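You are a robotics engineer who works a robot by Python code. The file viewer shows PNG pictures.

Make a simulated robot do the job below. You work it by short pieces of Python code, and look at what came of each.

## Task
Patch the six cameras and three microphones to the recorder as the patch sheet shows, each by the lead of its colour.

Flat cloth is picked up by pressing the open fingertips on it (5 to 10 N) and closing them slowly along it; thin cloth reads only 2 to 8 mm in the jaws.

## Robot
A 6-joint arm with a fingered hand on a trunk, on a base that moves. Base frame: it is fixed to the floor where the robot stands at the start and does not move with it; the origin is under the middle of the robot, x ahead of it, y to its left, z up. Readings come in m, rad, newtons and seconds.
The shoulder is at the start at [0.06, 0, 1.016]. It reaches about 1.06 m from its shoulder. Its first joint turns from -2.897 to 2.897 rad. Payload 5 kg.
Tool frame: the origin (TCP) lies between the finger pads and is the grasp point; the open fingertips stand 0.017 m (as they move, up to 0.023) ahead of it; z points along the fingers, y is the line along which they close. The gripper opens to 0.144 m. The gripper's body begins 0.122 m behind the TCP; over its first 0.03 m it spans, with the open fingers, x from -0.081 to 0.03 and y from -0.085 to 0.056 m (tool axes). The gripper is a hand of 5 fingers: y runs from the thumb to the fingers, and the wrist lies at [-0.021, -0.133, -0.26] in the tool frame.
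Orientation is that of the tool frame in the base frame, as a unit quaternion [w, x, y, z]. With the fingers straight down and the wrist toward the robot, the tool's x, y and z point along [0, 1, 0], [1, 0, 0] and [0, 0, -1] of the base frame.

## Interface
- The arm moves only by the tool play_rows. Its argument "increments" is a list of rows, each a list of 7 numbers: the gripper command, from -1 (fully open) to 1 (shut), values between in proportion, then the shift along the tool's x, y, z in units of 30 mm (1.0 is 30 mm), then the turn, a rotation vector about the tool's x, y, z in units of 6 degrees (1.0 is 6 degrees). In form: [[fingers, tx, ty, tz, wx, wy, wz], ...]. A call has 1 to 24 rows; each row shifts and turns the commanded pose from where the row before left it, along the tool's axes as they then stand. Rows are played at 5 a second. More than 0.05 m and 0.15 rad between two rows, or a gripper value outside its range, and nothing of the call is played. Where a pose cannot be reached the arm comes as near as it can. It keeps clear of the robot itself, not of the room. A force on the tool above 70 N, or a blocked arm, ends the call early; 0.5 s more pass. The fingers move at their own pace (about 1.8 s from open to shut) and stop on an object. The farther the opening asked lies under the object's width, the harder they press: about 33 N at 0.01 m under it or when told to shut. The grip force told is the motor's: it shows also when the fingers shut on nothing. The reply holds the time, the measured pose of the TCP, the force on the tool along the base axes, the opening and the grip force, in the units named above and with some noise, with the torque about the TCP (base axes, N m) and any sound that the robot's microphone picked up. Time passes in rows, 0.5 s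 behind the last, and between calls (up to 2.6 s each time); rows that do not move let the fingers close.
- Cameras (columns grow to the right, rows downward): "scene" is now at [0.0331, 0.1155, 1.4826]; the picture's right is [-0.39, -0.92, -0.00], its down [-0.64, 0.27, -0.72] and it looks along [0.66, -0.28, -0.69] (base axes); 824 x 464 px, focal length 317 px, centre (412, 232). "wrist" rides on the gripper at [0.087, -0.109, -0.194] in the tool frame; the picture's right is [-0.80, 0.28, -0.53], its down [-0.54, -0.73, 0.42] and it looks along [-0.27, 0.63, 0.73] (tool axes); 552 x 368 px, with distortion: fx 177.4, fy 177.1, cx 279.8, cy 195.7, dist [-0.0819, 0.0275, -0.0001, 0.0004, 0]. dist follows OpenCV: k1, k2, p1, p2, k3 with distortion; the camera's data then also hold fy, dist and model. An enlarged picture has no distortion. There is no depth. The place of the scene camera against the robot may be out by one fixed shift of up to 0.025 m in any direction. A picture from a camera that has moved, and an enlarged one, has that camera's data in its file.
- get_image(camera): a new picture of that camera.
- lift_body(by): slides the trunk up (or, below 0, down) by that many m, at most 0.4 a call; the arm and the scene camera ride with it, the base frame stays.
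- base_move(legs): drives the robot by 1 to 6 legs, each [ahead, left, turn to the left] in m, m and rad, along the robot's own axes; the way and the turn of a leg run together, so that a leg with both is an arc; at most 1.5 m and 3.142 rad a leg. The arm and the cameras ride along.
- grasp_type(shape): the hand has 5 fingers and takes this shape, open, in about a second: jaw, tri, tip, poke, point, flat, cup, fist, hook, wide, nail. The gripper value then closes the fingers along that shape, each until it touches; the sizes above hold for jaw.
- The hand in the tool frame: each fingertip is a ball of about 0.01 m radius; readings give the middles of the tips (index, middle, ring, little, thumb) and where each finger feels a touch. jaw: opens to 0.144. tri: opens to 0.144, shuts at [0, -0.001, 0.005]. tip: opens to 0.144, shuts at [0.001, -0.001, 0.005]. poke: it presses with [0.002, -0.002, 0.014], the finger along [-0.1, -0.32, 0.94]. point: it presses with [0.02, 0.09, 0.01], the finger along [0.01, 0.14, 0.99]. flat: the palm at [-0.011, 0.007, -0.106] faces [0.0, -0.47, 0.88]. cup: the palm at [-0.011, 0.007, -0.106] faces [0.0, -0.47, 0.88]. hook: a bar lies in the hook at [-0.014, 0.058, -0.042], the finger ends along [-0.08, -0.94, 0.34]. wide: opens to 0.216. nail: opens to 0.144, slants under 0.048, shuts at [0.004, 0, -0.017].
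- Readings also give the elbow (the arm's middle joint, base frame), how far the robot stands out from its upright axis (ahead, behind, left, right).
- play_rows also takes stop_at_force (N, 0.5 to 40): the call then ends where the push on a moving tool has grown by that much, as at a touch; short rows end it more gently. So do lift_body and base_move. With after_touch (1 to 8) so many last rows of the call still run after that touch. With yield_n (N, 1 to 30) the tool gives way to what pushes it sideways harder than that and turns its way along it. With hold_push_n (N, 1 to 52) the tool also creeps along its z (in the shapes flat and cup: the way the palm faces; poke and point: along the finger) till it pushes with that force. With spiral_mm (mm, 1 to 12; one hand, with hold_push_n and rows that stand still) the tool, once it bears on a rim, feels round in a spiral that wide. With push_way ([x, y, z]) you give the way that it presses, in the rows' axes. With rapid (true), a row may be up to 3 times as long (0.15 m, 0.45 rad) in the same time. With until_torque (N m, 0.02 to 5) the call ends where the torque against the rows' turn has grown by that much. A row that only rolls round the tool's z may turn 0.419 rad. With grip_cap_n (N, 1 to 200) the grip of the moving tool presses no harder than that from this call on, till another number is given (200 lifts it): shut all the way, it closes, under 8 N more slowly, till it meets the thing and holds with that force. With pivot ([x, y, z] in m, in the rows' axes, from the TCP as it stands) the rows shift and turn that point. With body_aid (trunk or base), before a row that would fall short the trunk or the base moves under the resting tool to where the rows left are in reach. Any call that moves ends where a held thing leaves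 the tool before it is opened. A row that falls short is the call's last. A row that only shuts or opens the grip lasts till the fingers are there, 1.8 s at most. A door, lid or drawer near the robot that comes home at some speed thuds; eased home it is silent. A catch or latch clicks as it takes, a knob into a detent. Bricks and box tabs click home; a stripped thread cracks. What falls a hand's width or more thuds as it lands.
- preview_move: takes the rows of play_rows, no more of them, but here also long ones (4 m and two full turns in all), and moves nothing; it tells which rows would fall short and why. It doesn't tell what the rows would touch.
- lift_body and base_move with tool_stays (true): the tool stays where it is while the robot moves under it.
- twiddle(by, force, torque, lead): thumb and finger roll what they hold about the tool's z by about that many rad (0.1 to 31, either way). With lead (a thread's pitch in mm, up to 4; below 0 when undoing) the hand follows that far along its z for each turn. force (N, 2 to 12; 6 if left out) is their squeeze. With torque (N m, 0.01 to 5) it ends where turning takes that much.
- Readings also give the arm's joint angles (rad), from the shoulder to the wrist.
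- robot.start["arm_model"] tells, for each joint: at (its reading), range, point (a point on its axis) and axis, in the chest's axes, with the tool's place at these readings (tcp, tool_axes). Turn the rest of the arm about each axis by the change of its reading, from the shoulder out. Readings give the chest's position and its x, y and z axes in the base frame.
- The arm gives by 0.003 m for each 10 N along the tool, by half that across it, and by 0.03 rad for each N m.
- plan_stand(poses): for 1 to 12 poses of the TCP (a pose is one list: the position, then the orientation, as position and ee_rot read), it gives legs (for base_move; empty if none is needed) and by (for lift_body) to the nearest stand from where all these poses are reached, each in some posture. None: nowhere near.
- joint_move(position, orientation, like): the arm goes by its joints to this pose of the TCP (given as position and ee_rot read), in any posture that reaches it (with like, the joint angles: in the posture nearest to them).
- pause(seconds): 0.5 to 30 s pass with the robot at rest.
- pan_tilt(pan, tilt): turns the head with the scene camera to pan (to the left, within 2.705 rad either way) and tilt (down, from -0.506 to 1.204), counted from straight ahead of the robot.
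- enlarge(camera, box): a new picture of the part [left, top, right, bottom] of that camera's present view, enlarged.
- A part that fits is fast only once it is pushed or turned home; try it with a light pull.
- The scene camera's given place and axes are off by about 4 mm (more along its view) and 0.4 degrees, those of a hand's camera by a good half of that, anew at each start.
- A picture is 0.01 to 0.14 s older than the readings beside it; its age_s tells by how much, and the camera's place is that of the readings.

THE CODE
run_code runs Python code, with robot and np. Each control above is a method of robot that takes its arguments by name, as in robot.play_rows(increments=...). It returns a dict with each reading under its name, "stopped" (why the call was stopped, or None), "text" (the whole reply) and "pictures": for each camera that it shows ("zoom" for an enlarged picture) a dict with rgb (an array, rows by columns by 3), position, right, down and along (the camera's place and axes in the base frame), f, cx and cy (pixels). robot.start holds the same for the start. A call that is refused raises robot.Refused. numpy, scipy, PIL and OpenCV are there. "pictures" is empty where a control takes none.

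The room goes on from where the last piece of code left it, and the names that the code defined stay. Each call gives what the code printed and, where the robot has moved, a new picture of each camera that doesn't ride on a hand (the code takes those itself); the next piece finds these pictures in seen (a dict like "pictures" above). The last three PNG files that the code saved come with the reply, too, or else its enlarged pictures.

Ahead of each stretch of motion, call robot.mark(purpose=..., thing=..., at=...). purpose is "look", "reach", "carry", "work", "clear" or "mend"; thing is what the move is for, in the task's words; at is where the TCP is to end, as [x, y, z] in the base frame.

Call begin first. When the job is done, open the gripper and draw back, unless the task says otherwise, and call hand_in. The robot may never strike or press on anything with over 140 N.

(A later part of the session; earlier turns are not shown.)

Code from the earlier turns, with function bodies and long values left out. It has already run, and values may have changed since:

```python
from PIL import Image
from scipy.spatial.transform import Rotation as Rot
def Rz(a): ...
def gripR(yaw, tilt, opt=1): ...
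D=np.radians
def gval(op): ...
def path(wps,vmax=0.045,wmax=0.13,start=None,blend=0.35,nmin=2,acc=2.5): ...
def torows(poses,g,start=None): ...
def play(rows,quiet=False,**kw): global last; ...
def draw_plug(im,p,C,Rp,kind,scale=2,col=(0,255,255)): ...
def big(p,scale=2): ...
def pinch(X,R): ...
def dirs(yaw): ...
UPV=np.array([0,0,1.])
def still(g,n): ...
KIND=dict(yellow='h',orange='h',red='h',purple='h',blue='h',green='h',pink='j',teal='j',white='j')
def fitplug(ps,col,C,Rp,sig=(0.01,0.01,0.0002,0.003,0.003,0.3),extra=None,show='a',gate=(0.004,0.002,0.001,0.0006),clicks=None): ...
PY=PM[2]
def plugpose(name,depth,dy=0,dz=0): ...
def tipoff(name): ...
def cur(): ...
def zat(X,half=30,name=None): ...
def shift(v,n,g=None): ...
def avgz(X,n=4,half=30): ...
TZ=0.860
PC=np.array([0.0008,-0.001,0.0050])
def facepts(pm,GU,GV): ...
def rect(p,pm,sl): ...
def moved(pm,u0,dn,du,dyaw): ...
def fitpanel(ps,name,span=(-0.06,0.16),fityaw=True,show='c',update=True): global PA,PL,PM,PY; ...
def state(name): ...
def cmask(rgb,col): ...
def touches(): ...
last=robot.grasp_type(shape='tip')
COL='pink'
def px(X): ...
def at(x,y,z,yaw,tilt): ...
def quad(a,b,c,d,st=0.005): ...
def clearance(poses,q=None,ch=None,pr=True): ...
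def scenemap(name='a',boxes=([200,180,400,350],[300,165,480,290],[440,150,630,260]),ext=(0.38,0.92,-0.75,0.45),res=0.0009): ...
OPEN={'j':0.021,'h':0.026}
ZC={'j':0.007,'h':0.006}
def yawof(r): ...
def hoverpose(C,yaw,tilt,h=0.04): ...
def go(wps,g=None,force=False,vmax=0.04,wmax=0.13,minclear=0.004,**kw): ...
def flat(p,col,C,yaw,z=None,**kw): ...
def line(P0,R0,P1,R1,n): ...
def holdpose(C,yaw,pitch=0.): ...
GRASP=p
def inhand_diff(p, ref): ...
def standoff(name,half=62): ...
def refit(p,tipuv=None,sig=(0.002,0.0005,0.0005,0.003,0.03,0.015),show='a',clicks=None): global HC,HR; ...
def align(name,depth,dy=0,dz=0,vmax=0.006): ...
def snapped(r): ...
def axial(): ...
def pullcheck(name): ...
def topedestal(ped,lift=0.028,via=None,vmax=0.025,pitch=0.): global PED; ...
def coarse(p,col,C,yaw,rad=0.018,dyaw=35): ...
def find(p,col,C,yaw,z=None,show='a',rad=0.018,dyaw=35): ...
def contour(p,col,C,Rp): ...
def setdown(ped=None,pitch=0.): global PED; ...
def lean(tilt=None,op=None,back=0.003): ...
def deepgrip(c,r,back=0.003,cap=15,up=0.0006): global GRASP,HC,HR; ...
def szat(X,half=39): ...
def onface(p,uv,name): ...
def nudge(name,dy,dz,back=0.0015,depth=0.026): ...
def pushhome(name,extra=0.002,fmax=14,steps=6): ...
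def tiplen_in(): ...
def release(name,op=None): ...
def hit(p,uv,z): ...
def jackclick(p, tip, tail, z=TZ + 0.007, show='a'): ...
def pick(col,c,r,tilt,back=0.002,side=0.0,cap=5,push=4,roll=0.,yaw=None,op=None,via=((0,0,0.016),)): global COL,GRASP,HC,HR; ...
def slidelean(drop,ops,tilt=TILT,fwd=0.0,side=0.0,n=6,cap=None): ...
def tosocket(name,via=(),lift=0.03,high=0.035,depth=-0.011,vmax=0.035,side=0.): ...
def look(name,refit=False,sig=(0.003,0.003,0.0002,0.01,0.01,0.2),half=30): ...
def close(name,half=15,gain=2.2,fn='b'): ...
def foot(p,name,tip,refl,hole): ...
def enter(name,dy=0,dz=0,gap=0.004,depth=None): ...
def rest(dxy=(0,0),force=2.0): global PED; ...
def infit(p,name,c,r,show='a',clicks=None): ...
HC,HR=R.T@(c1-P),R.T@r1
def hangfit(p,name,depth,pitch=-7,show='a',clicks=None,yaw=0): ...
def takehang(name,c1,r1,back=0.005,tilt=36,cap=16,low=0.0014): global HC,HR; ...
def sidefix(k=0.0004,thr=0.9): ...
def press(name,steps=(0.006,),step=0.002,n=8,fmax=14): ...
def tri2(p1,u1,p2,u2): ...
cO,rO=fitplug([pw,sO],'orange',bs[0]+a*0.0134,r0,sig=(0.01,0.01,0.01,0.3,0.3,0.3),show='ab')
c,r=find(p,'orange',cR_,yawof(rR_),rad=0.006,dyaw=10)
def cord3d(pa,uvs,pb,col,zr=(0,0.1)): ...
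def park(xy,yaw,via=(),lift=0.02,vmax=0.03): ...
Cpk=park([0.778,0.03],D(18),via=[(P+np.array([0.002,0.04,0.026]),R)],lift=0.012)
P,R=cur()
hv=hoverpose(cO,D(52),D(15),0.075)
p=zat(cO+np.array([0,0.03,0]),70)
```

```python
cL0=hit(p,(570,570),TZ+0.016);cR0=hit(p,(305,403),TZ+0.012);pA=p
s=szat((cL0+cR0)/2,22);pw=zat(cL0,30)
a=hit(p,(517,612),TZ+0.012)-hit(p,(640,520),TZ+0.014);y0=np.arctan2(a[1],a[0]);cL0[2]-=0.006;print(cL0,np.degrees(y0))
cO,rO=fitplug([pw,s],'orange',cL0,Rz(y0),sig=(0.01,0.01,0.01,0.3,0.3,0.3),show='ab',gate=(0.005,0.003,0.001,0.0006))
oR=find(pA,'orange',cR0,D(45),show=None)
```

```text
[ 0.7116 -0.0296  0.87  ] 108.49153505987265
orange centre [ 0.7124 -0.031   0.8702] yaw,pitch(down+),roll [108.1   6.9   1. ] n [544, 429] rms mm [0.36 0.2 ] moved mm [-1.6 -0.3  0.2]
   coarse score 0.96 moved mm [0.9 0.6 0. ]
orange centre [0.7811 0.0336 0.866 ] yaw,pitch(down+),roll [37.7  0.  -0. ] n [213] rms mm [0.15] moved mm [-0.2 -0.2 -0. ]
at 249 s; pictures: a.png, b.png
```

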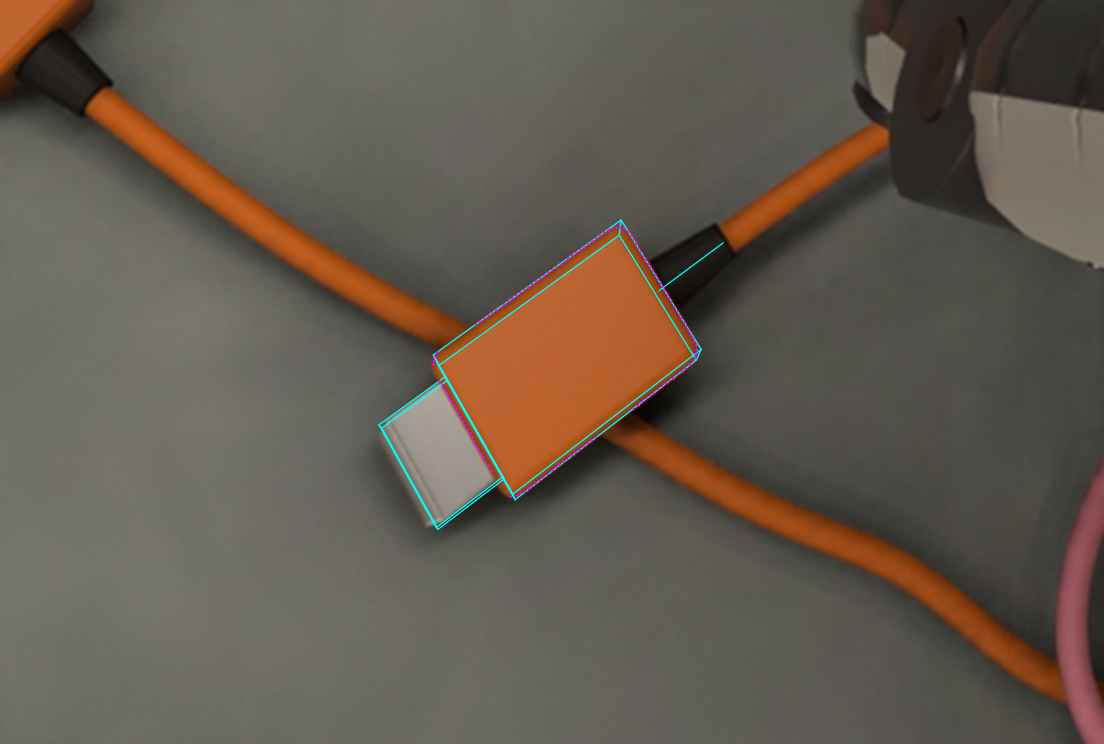

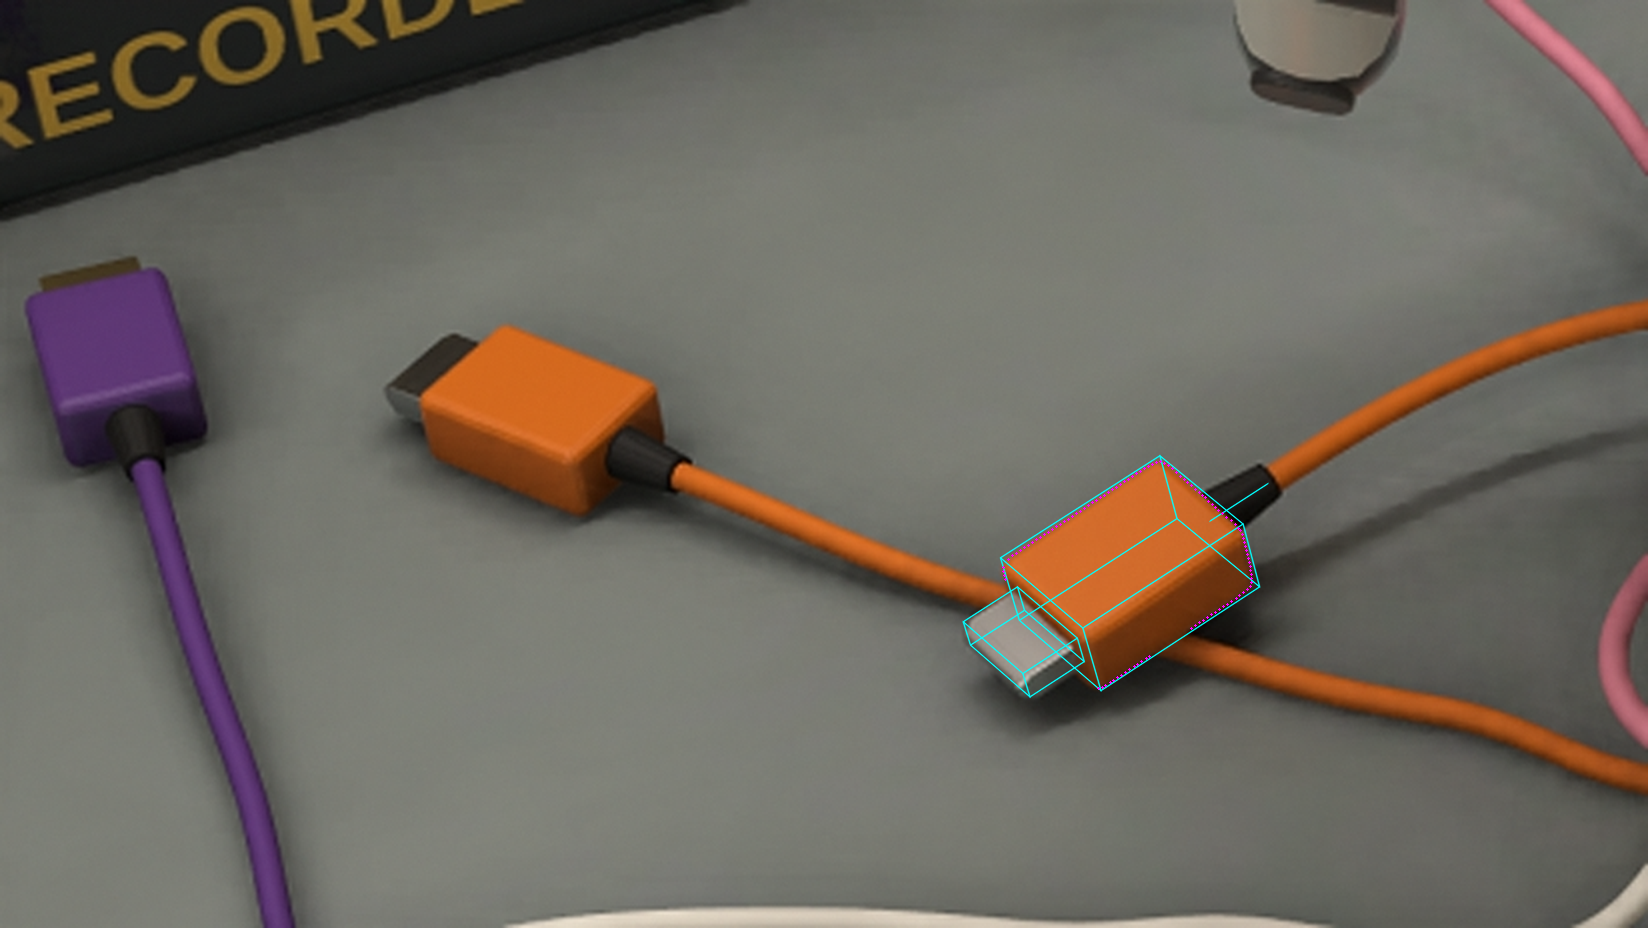

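```python
def pick6(col,c,r,tilt,back=0.004,cap=8,via=((0,0,0.016),),op=None,push=2):
    # a plug that doesn't lie flat: r is its full attitude
    global HC,HR
    try: pick(col,c,Rz(yawof(r)),tilt,back=back,cap=cap,via=via,op=op,push=push)
    finally:
        P,R=cur()
    c2,r2=fitplug(GRASP,col,c,r,sig=(0.004,0.004,0.001,0.05,0.05,0.1),extra=midcon(),gate=(0.003,0.0015,0.0007))
    P,R=cur();HC,HR=R.T@(c2-P),R.T@r2;print('   tips mid in plug',(r2.T@(tipsmid()-c2)*1000).round(1));return c2,r2
def tipsmid():
    P,R=cur();return np.array(last['fingertips'])[[0,4]].mean(0)@R.T+P
def midcon(s=0.0005):
    m=tipsmid();return lambda c,r: np.array([((r.T@(m-c))[1]-0.0003)/s])
hv=hoverpose(cO,yawof(rO),D(10),0.035)
robot.mark(purpose='reach',thing='orange lead, raised plug',at=list(map(float,hv[0])))
r_=go([at(0.728,-0.055,0.945,82,8),hv],g=gval(0.026),quiet=True);print(last['ft_force'])
p=zat(cO,35);c,r=fitplug(p,'orange',cO,rO,sig=(0.01,0.01,0.0003,0.02,0.02,0.3))
```

```text
ikerr 0.0000 maxdj 0.25 q [ 0.27  0.42  0.    1.64  0.51  0.85 -1.23] j2min 0.29 {'table': (0.055, 'iDIP', 9)}
[0.2, 0.5, -0.3]
orange centre [ 0.7119 -0.0293  0.8702] yaw,pitch(down+),roll [108.3   7.2   1.6] n [400] rms mm [0.16] moved mm [ 1.7 -0.1  0.2]
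at 252 s; pictures: scene, a.png
```

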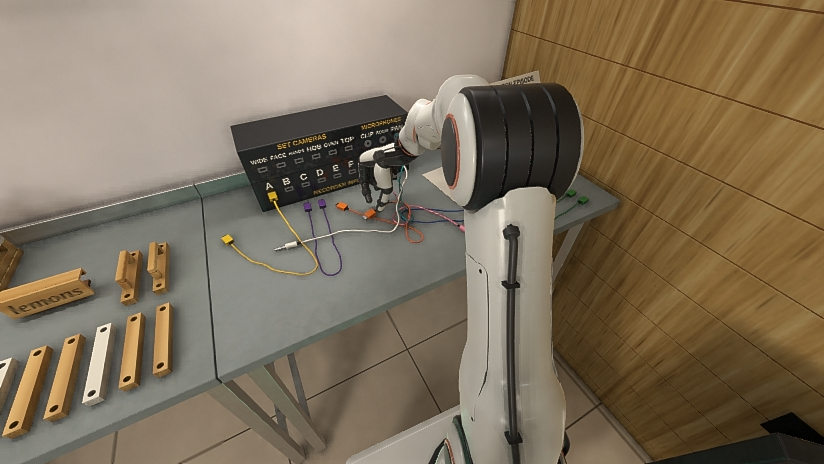

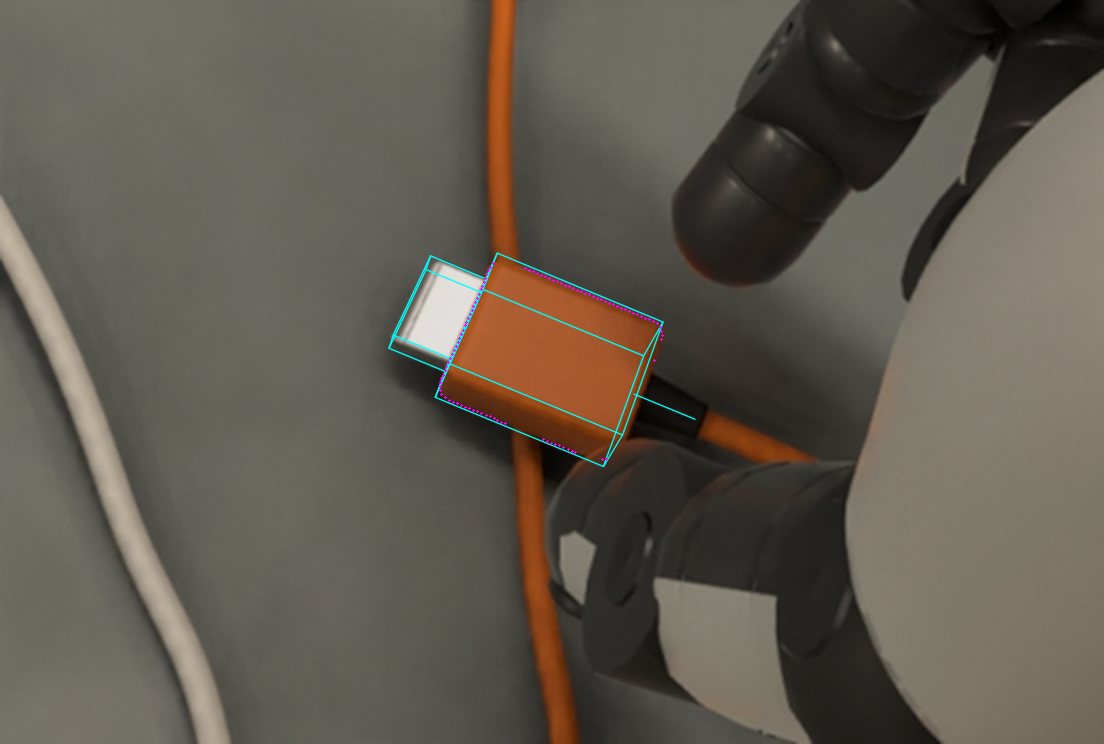

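```python
HMAX=0.0028
def pick(col,c,r,tilt,back=0.002,side=0.0,cap=5,push=4,roll=0.,yaw=None,op=None,via=((0,0,0.016),),hmax=0.0028,above=0.004):
    global COL,HC,HR,GRASP
    COL=col;yaw=yawof(r) if yaw is None else yaw;a,lf=dirs(yaw);Rg=Rot.from_rotvec(a*roll).as_matrix()@gripR(yaw,tilt)
    ht=0.0122+0.0018*min(1,tilt/D(30))
    Xg=np.r_[c[:2],TZ+ht]-back*a+side*lf
    robot.mark(purpose='reach',thing=col+' plug on the table',at=list(map(float,pinch(Xg,Rg)[0])))
    w=[pinch(Xg+v[0]*a+v[1]*lf+v[2]*UPV,Rg) for v in via]+[pinch(Xg+above*UPV,Rg)]
    ps=path(w,vmax=0.014,acc=1.5);clearance(ps)
    play(torows(ps,gval(op or OPEN[KIND[col]])),quiet=True)
    P,R=cur();err=Xg-(P+R@PC);err[2]=0
    if np.linalg.norm(err)<0.0015: err*=0
    r_=play(shift(err-UPV*0.002,1)+shift(-UPV*(0.004+above),4),stop_at_force=3,quiet=True);touches()
    if not r_['stopped']: print('no table touch')
    P,R=cur();hz=(P+R@PC)[2]-TZ;print('   pinch height %.4f'%hz,'xy error',((P+R@PC-Xg)[:2]*1000).round(1))
    if hz>ht+hmax: raise RuntimeError('stopped too high')
    way=[float(x) for x in R.T@(-UPV)]
    play(still(1,2),grip_cap_n=cap,hold_push_n=push,push_way=way,quiet=True);touches();print('   grip',last['finger_force'],last['fingertips'][0],last['fingertips'][4])
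    GRASP=zat(c+a*0.008,32);P,R=cur()
    HC=R.T@(c-P);HC[1]=-0.001;HR=R.T@Rz(yaw)
    if col!='white':
        c2,r2=fitplug(GRASP,col,c,r,sig=(0.004,0.004,0.0005,0.03,0.02,0.1),extra=midcon(0.001),gate=(0.003,0.0015,0.0007));HC,HR=R.T@(c2-P),R.T@r2
        print('   tips mid in plug',(r2.T@(tipsmid()-c2)*1000).round(1))
    else:
        im=big(GRASP);draw_plug(im,GRASP,P+R@HC,R@HR,KIND[col]);Image.fromarray(im).save('a.png')
    if last['finger_force']<2 or sum(t is not None for t in (last.get('touch') or []))<2: raise RuntimeError('no grip')
pick('orange',c,r,D(10),back=0.003,cap=8,push=3,hmax=0.005,above=0.006)
```

```text
ikerr 0.0000 maxdj 0.02 q [ 0.25  0.46  0.    1.65  0.57  0.79 -1.25] j2min 0.43 {'table': (0.027, 'iDIP', 2)}
   tips [[0.735, -0.0252, 0.8726], [0.69, -0.0416, 0.8736]] touch []
   pinch height 0.0127 xy error [-0.6 -0.4]
   tips [[0.7287, -0.0269, 0.8708], [0.6947, -0.0384, 0.8728]] touch [(0, [0.7228, -0.0279, 0.8719]), (4, [0.7037, -0.0371, 0.8714])]
   grip 8.1 [0.0006, 0.0166, 0.0074] [0.0007, -0.0192, 0.0054]
orange centre [ 0.7117 -0.0305  0.8713] yaw,pitch(down+),roll [108.1   6.3   0.7] n [455] rms mm [0.19] moved mm [-1.3  0.7  1. ]
   tips mid in plug [-2.1  0.6  0.8]
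at 256 s; pictures: scene, a.png
```

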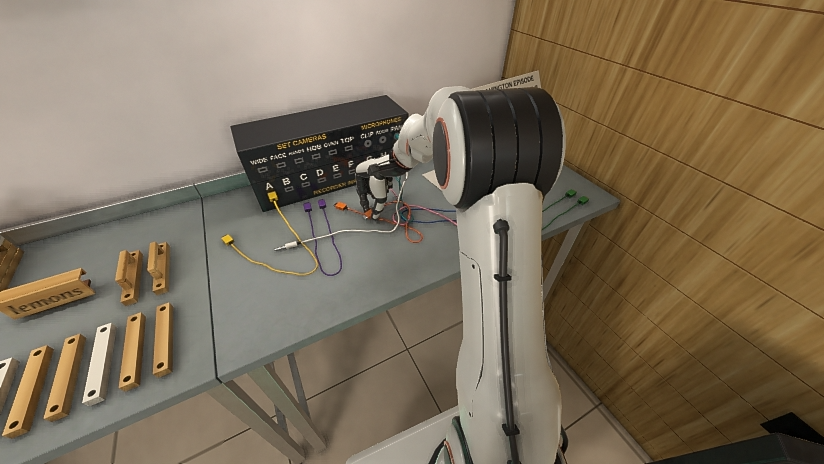

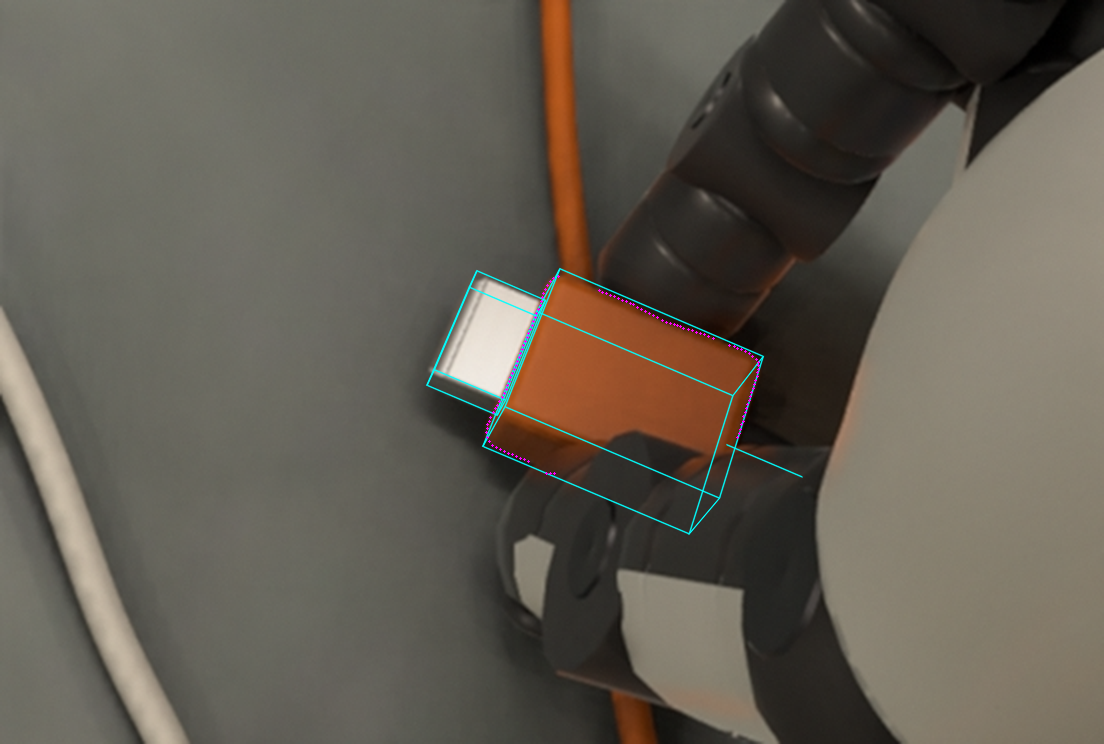

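```python
ped=(oR[0],Rz(D(24)))
p=topedestal(ped,lift=0.022,via=[holdpose([0.735,-0.012,TZ+0.05],D(78),D(6)),holdpose([0.768,0.022,TZ+0.05],D(40),D(3))],vmax=0.03)
oR2=flat(p,'orange',oR[0],yawof(oR[1]),show='b',gate=(0.002,0.001))
```

```text
ikerr 0.0000 maxdj 0.38 q [-0.2   0.53  0.    1.56 -1.1   0.96  1.71] j2min 0.34 {'table': (0.033, 'iDIP', 0)}
t 260.4 | position [0.7784, 0.0307, 0.8894] | ee_rot [-0.029, 0.967, 0.21, 0.139] | ft_force [0.1, -0.2, -0.7] | ft_torque [-0.03, 0.01, -0.01] | opening 0.0079 | finger_force 8.0 | joint angles [-0.195, 0.524, 0.0, 1.567, -1.086, 0.944, 1.707]
   > touch: [[-0.0003, 0.0105, 0.0069], -, -, -, [-0.0008, -0.0099, 0.0056]]
   > joints allow a turn about the tool's z of: [1.396, -3.316]
   tips [0.0012, 0.0183, 0.007] [-0.001, -0.0182, 0.0047] stopped: None
   tips [[0.7888, 0.0153, 0.8831], [0.7712, 0.0474, 0.8846]] touch [(0, [0.7843, 0.0218, 0.8827]), (4, [0.775, 0.04, 0.8838])]
   over pedestal by mm [1.1 0.1 4.7]
orange centre [0.7781 0.0342 0.866 ] yaw,pitch(down+),roll [49.8 -0.   0. ] n [119] rms mm [0.55] moved mm [-2.   2.3  0. ]
at 261 s; pictures: scene, a.png, b.png
```

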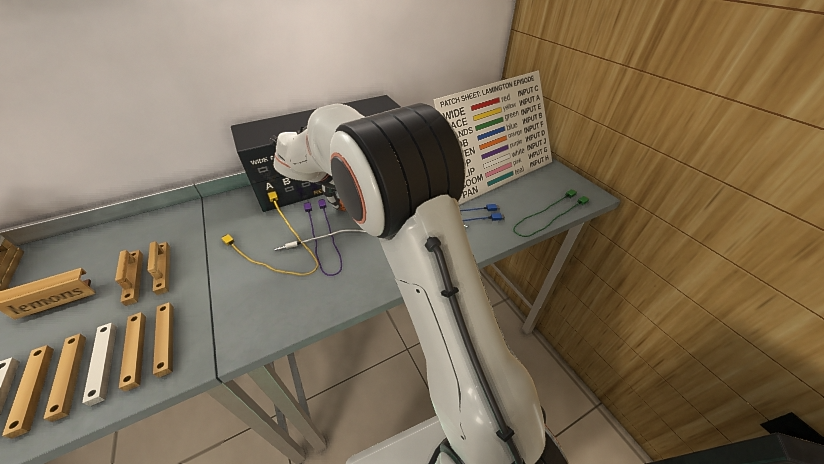

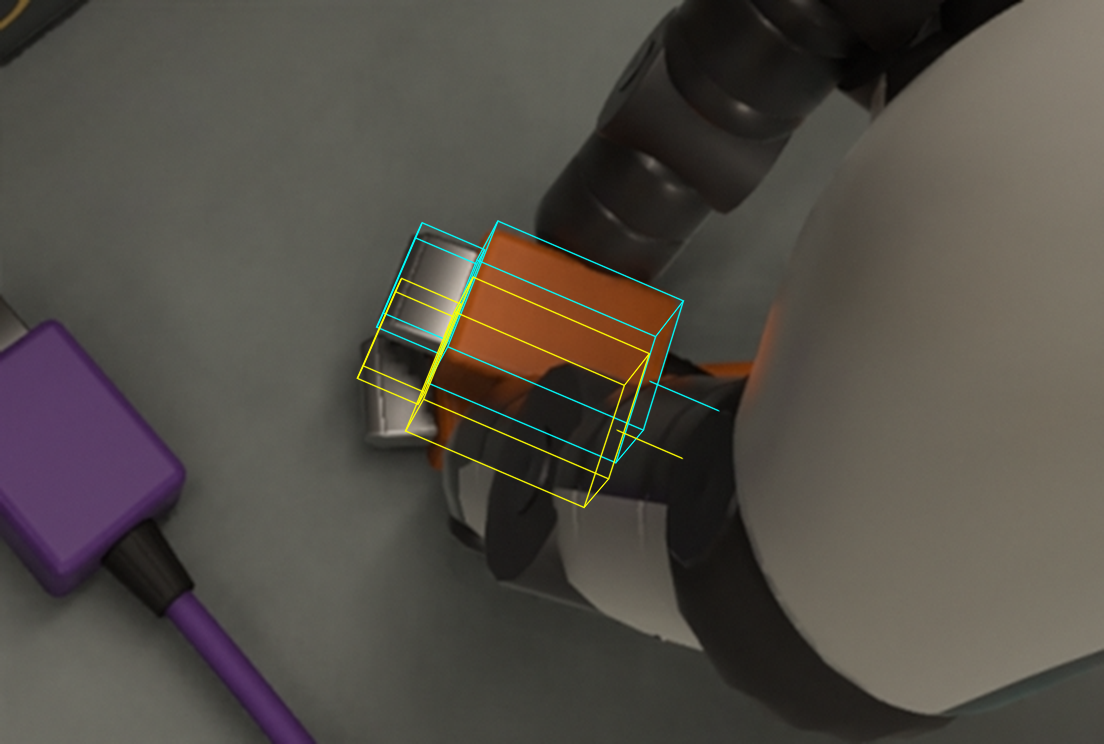

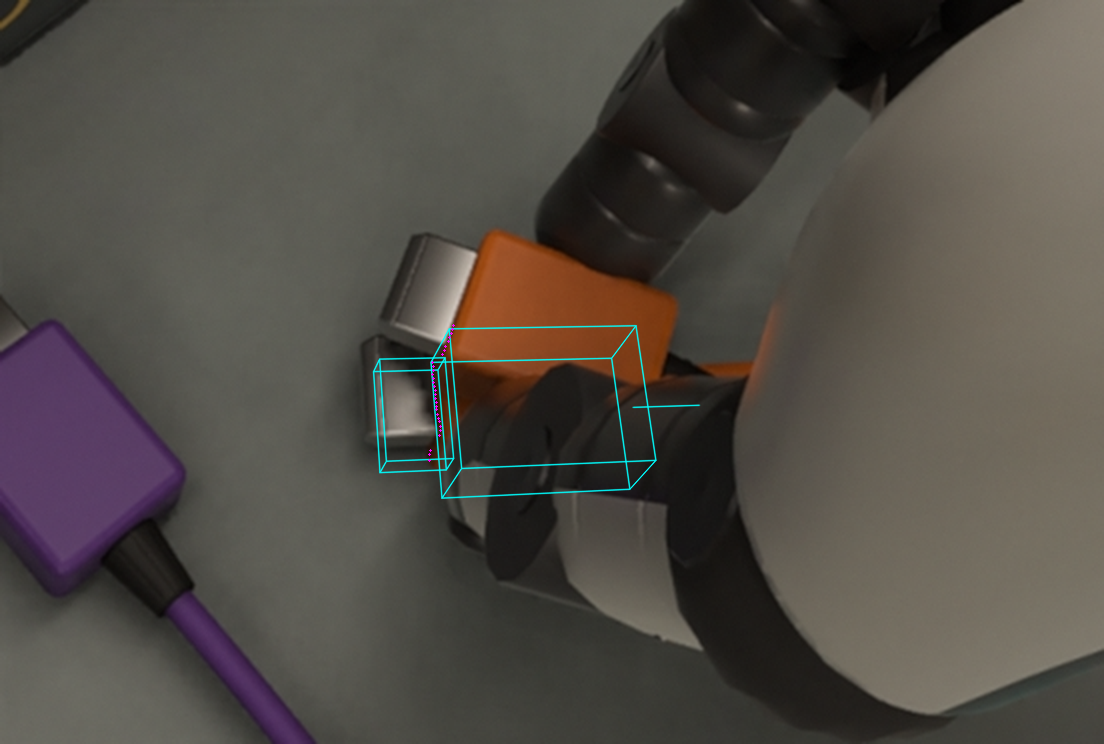

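```python
h,F=rest((0.0,-0.0015))
p=slidelean(0.0018,[None],n=4,cap=2.5)
def firm(cap=16,sig=(0.004,0.004,0.0004,0.01,0.03,0.1)):
    global HC,HR
    Cp,py=PED;P,R=cur();c0=P+R@HC;c0[2]=Cp[2]
    play(still(1,2),grip_cap_n=cap,quiet=True);touches();print('   grip',last['finger_force'],'F',last['ft_force'])
    p=avgz(Cp+0.006*dirs(py)[0],2,26);c,r=fitplug(p,COL,c0,Rz(py),sig=sig,extra=midcon(0.0007),gate=(0.003,0.0015,0.0007))
    P,R=cur();HC,HR=R.T@(c-P),R.T@r;print('   tips mid in plug',(r.T@(tipsmid()-c)*1000).round(1),'in-hand tilt',np.degrees(np.arcsin(HR[2,0])).round(1));return p,c,r
p,c,r=firm()
```

```text
rest: stopped True pinch above axis mm 3.3 Fz 0.4 tips [0.0012, 0.0183, 0.007] [-0.0006, -0.0182, 0.0048]
ikerr 0.0000 maxdj 0.31 q [-0.15  0.41  0.    1.91 -1.64  0.54  2.69] j2min 0.41 {'table': (0.025, 'iDIP', 3)}
   tips [[0.786, 0.0154, 0.8787], [0.7709, 0.042, 0.8793]] touch [(0, [0.7837, 0.0195, 0.8791]), (4, [0.7735, 0.0378, 0.8788])]
   F [-1.5, 0.3, 1.3] grip 3.0 pinch-ped [-3.9 -0.9  1.3]
   tips [[0.7838, 0.016, 0.879], [0.7707, 0.0425, 0.8802]] touch [(0, [0.7828, 0.0202, 0.8787]), (4, [0.7733, 0.0368, 0.8783])]
   grip 15.9 F [0.2, 0.3, 0.2]
orange centre [0.7815 0.0316 0.8783] yaw,pitch(down+),roll [30.6 -1.7 -0.2] n [442] rms mm [0.2] moved mm [0.4 0.2 0.3]
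   tips mid in plug [-4.   0.6  1.6] in-hand tilt 35.8
at 270 s; pictures: scene, b.png, a.png
```

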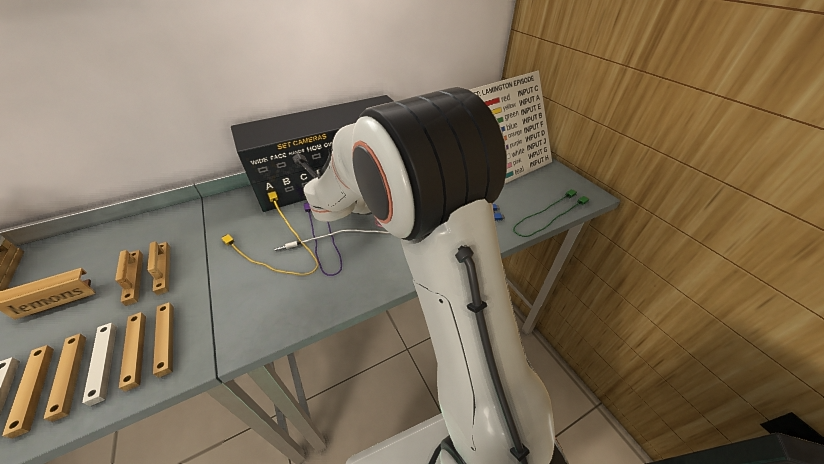

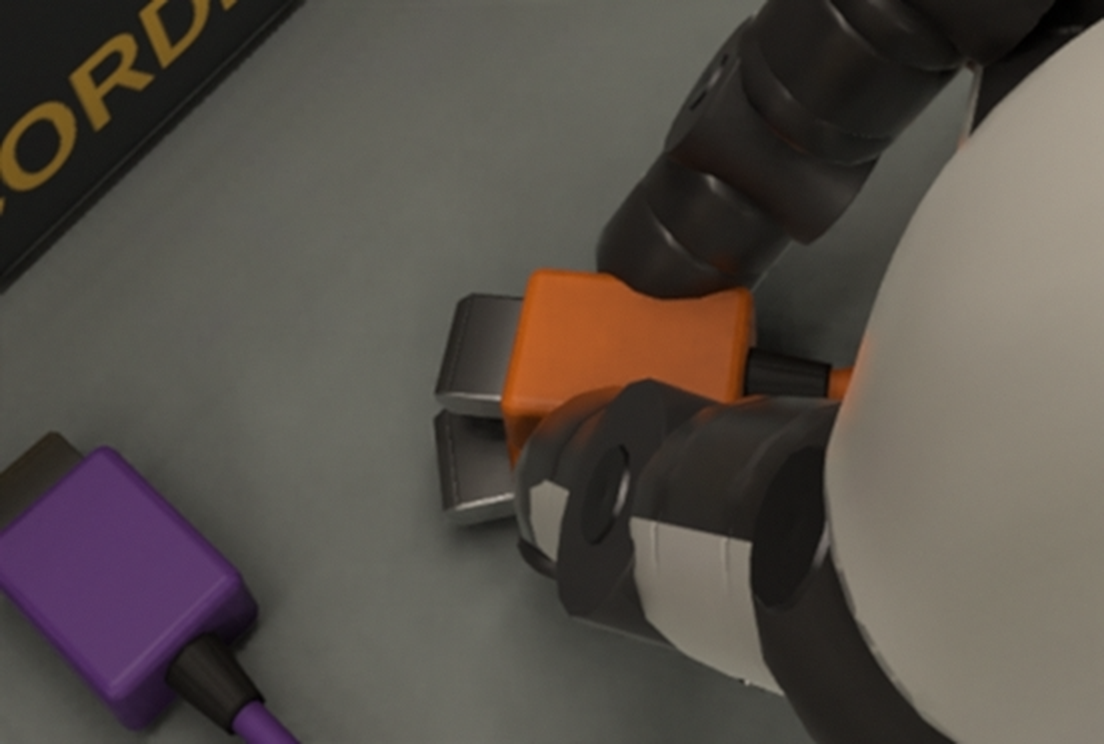

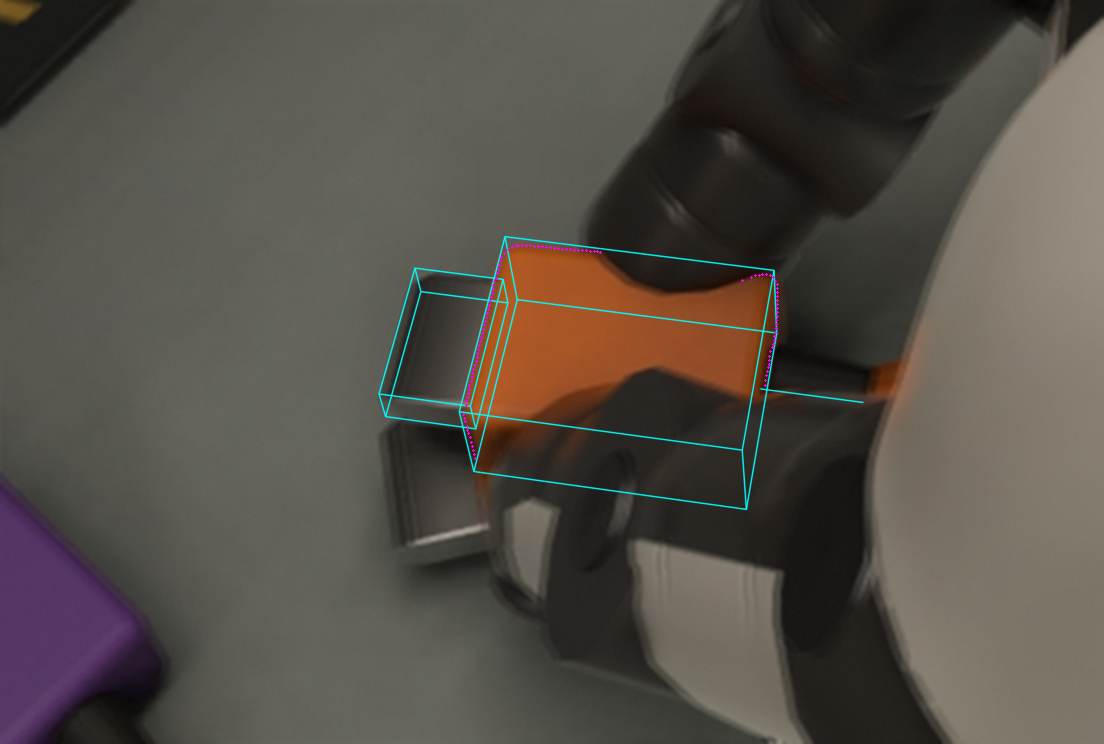

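```python
p,c,r=tosocket('F',lift=0.018,high=0.004,depth=-0.012,vmax=0.025)
c,r=refit(p,sig=(0.002,0.001,0.0004,0.04,0.02,0.1),show='b');print(tipoff('F'),Rot.from_matrix(Rz(PY).T@r).as_euler('ZYX',degrees=True))
```

```text
ikerr 0.0000 maxdj 0.14 q [-0.17  0.61  0.    1.46 -1.33  1.07  2.31] j2min 0.39 {'panel': (0.025, 'ttip', 6), 'table': (0.034, 'iDIP', 0)}
None
pinch-socket [-38.1   2.2   1.9] F [-0.6  0.1  0. ] T [0.01, 0.04, 0.01] grip 15.9 op 0.0061 tips [0.0006 0.014  0.0055] [ 0.0002 -0.0155  0.0037] []
panel fit at F back 0.5 left 0.4 mm, yaw 4.93 deg, corr 0.75
tip-socket mm [-13.2   0.6   1.2]
orange centre [ 0.8379 -0.0315  0.9169] yaw,pitch(down+),roll [ 5.  -0.4 -1.9] n [388] rms mm [0.2] moved mm [-0.4 -0.5  0.1]
[-13.6211  -0.0278   1.3739] [ 0.0234 -0.3772 -1.8539]
at 272 s; pictures: scene, c.png, a.png, b.png
```

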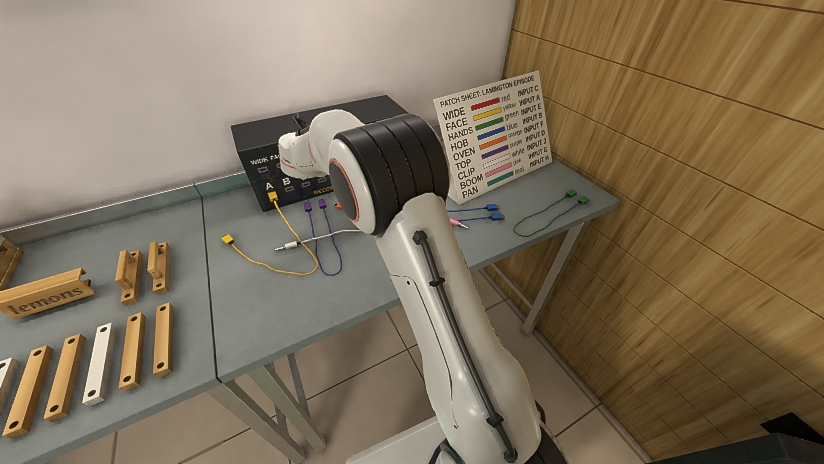

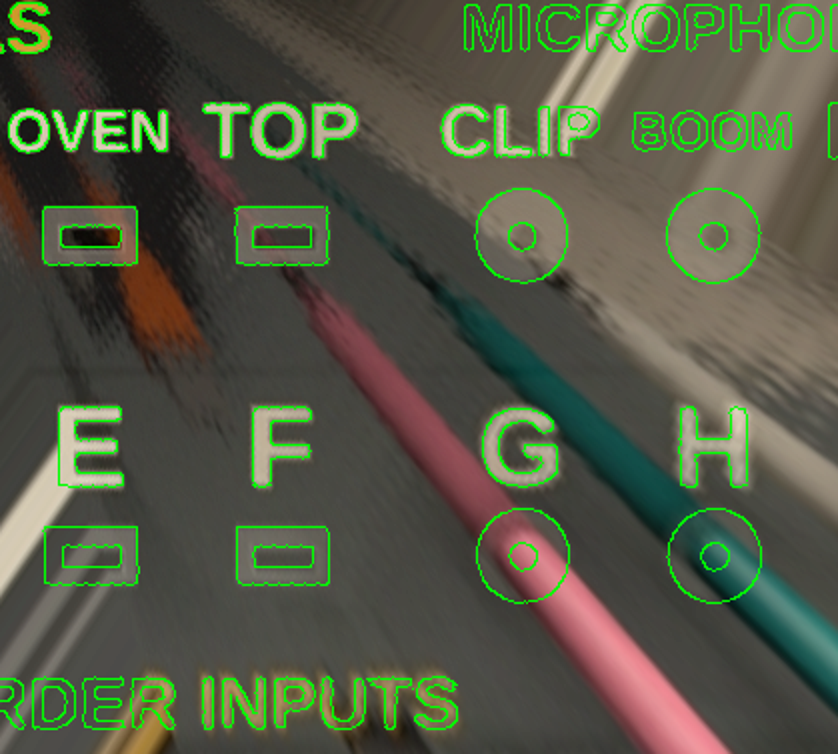

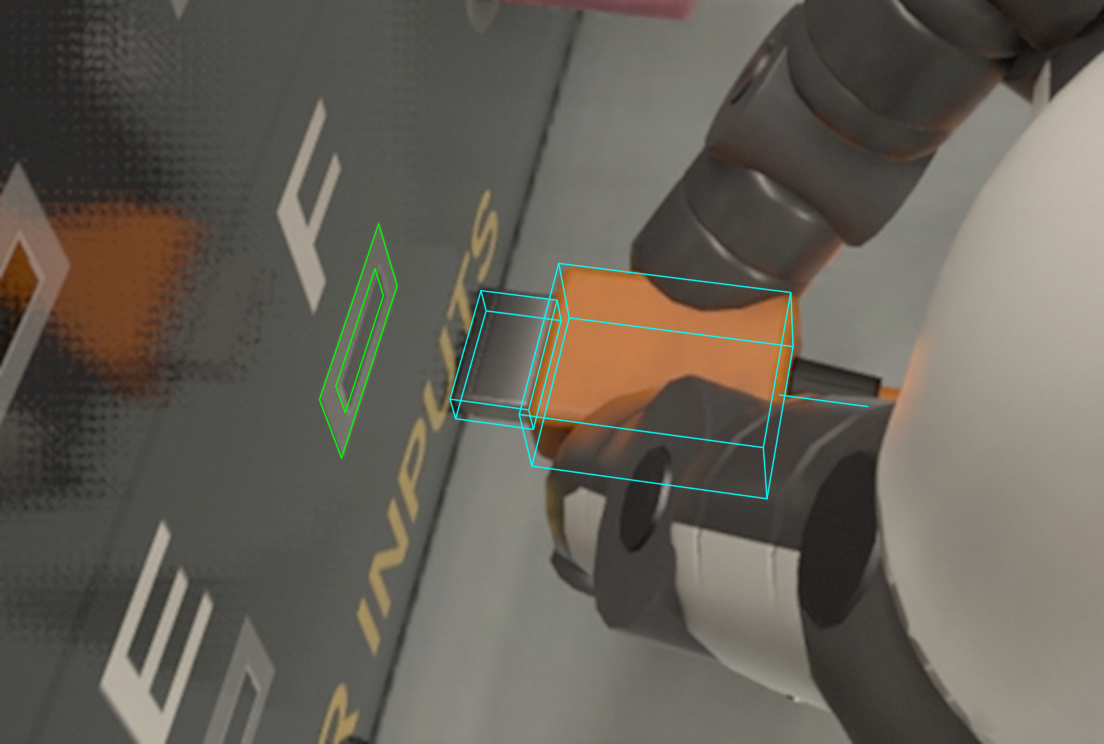

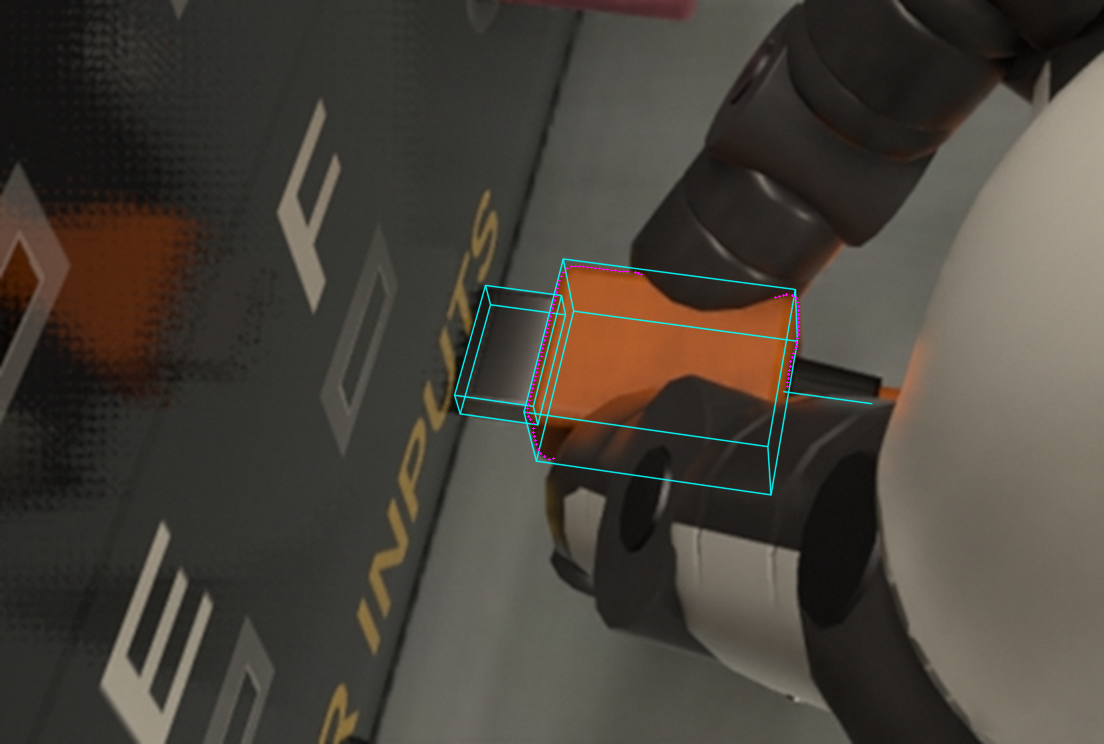

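```python
robot.mark(purpose='work',thing='orange plug into recorder input F',at=list(map(float,plugpose('F',0.009)[0])))
align('F',-0.0035);p,c,r=look('F');pc=close('F',gain=2.0)
```

```text
tip [-2.2 -1.6 -0.5]
tip-socket mm [-3.3 -1.2 -0. ]
at 273 s; pictures: scene, a.png, b.png
```

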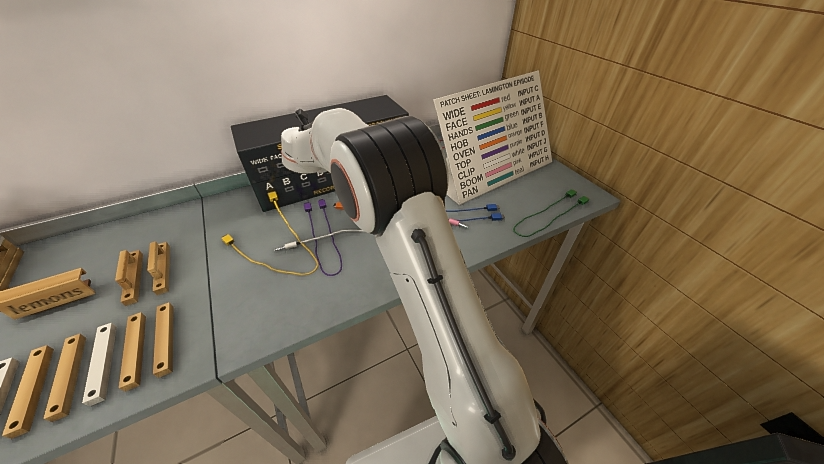

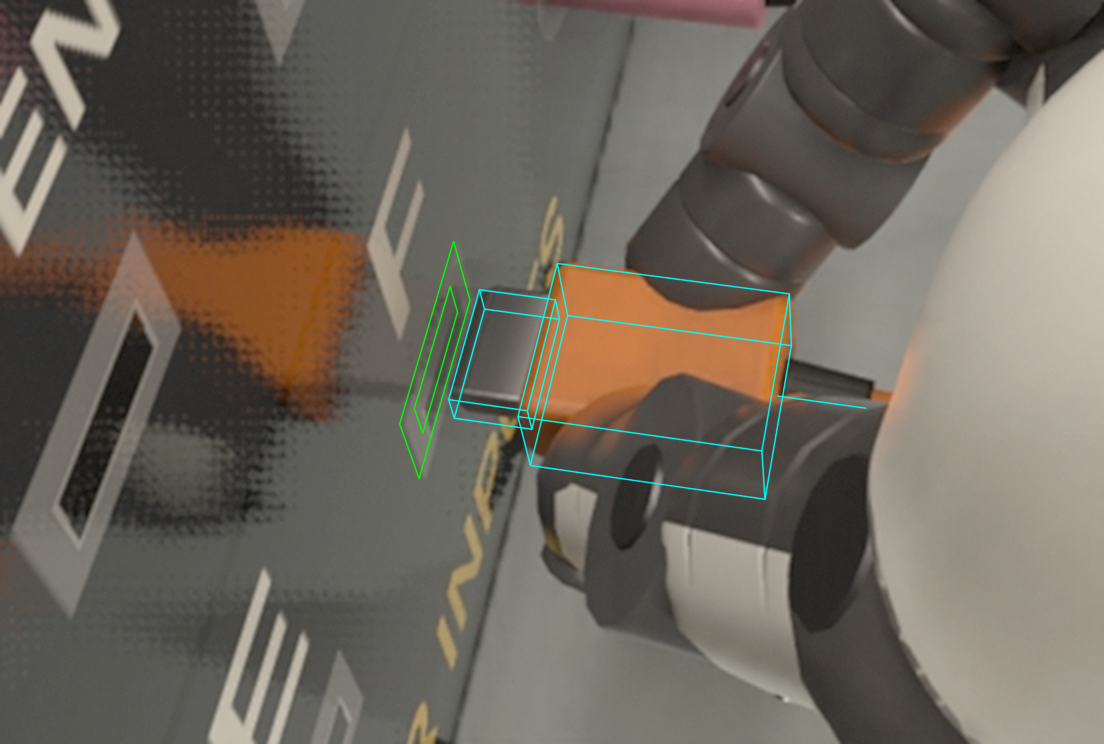

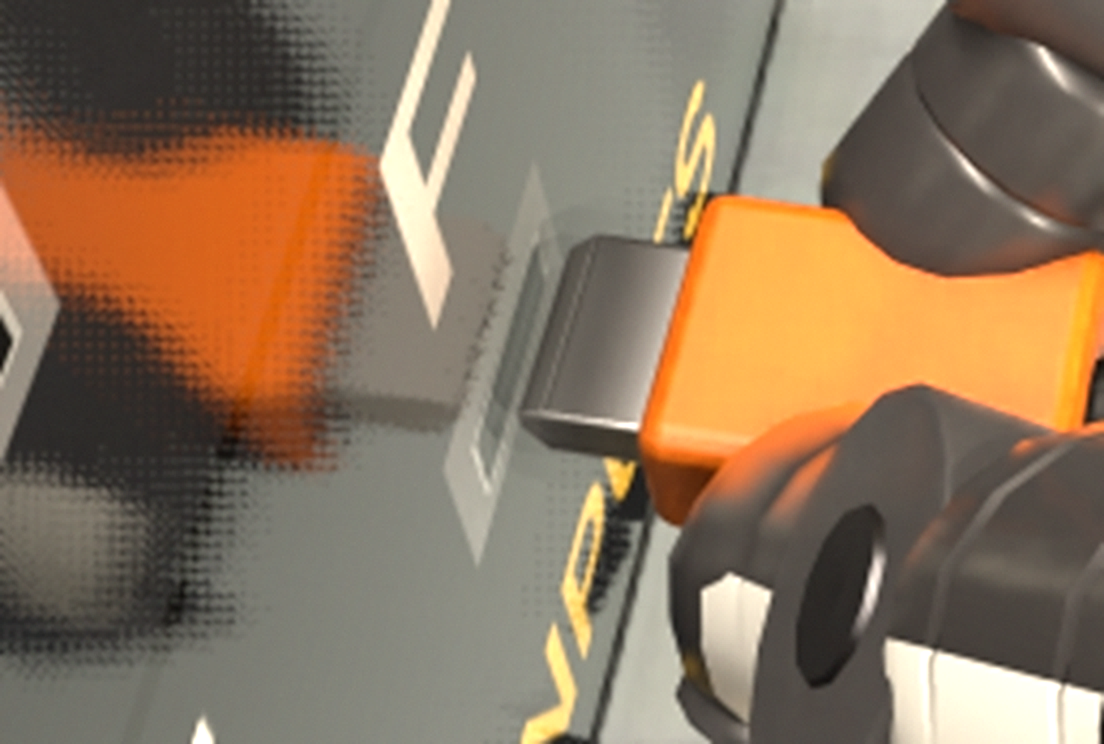

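```python
e=foot(pc,'F',(552,328),(484,311),(507,345))
e2=foot(pc,'F',(524,413),(457,400),(473,453))
```

```text
foot-hole mm [-0.  -2.4 -0.8]
foot-hole mm [ 0.  -3.9 -0.9]
at 273 s; pictures: none, as the robot has not moved
```

```python
r_=enter('F',0.002,0.0,gap=0.0033);p,c,r=look('F');pc=close('F',gain=2.0)
```

```text
True [ 2.2  1.8 -0.3]
pinch-socket [-23.2   3.1   1.1] F [-2.7  0.4  0.3] T [0.0, -0.01, 0.02] grip 16.1 op 0.0065 tips [0.0007 0.0148 0.0061] [-0.0005 -0.0141  0.0038] []
tip-socket mm [ 2.3  1.7 -0.5]
at 275 s; pictures: scene, a.png, b.png
```

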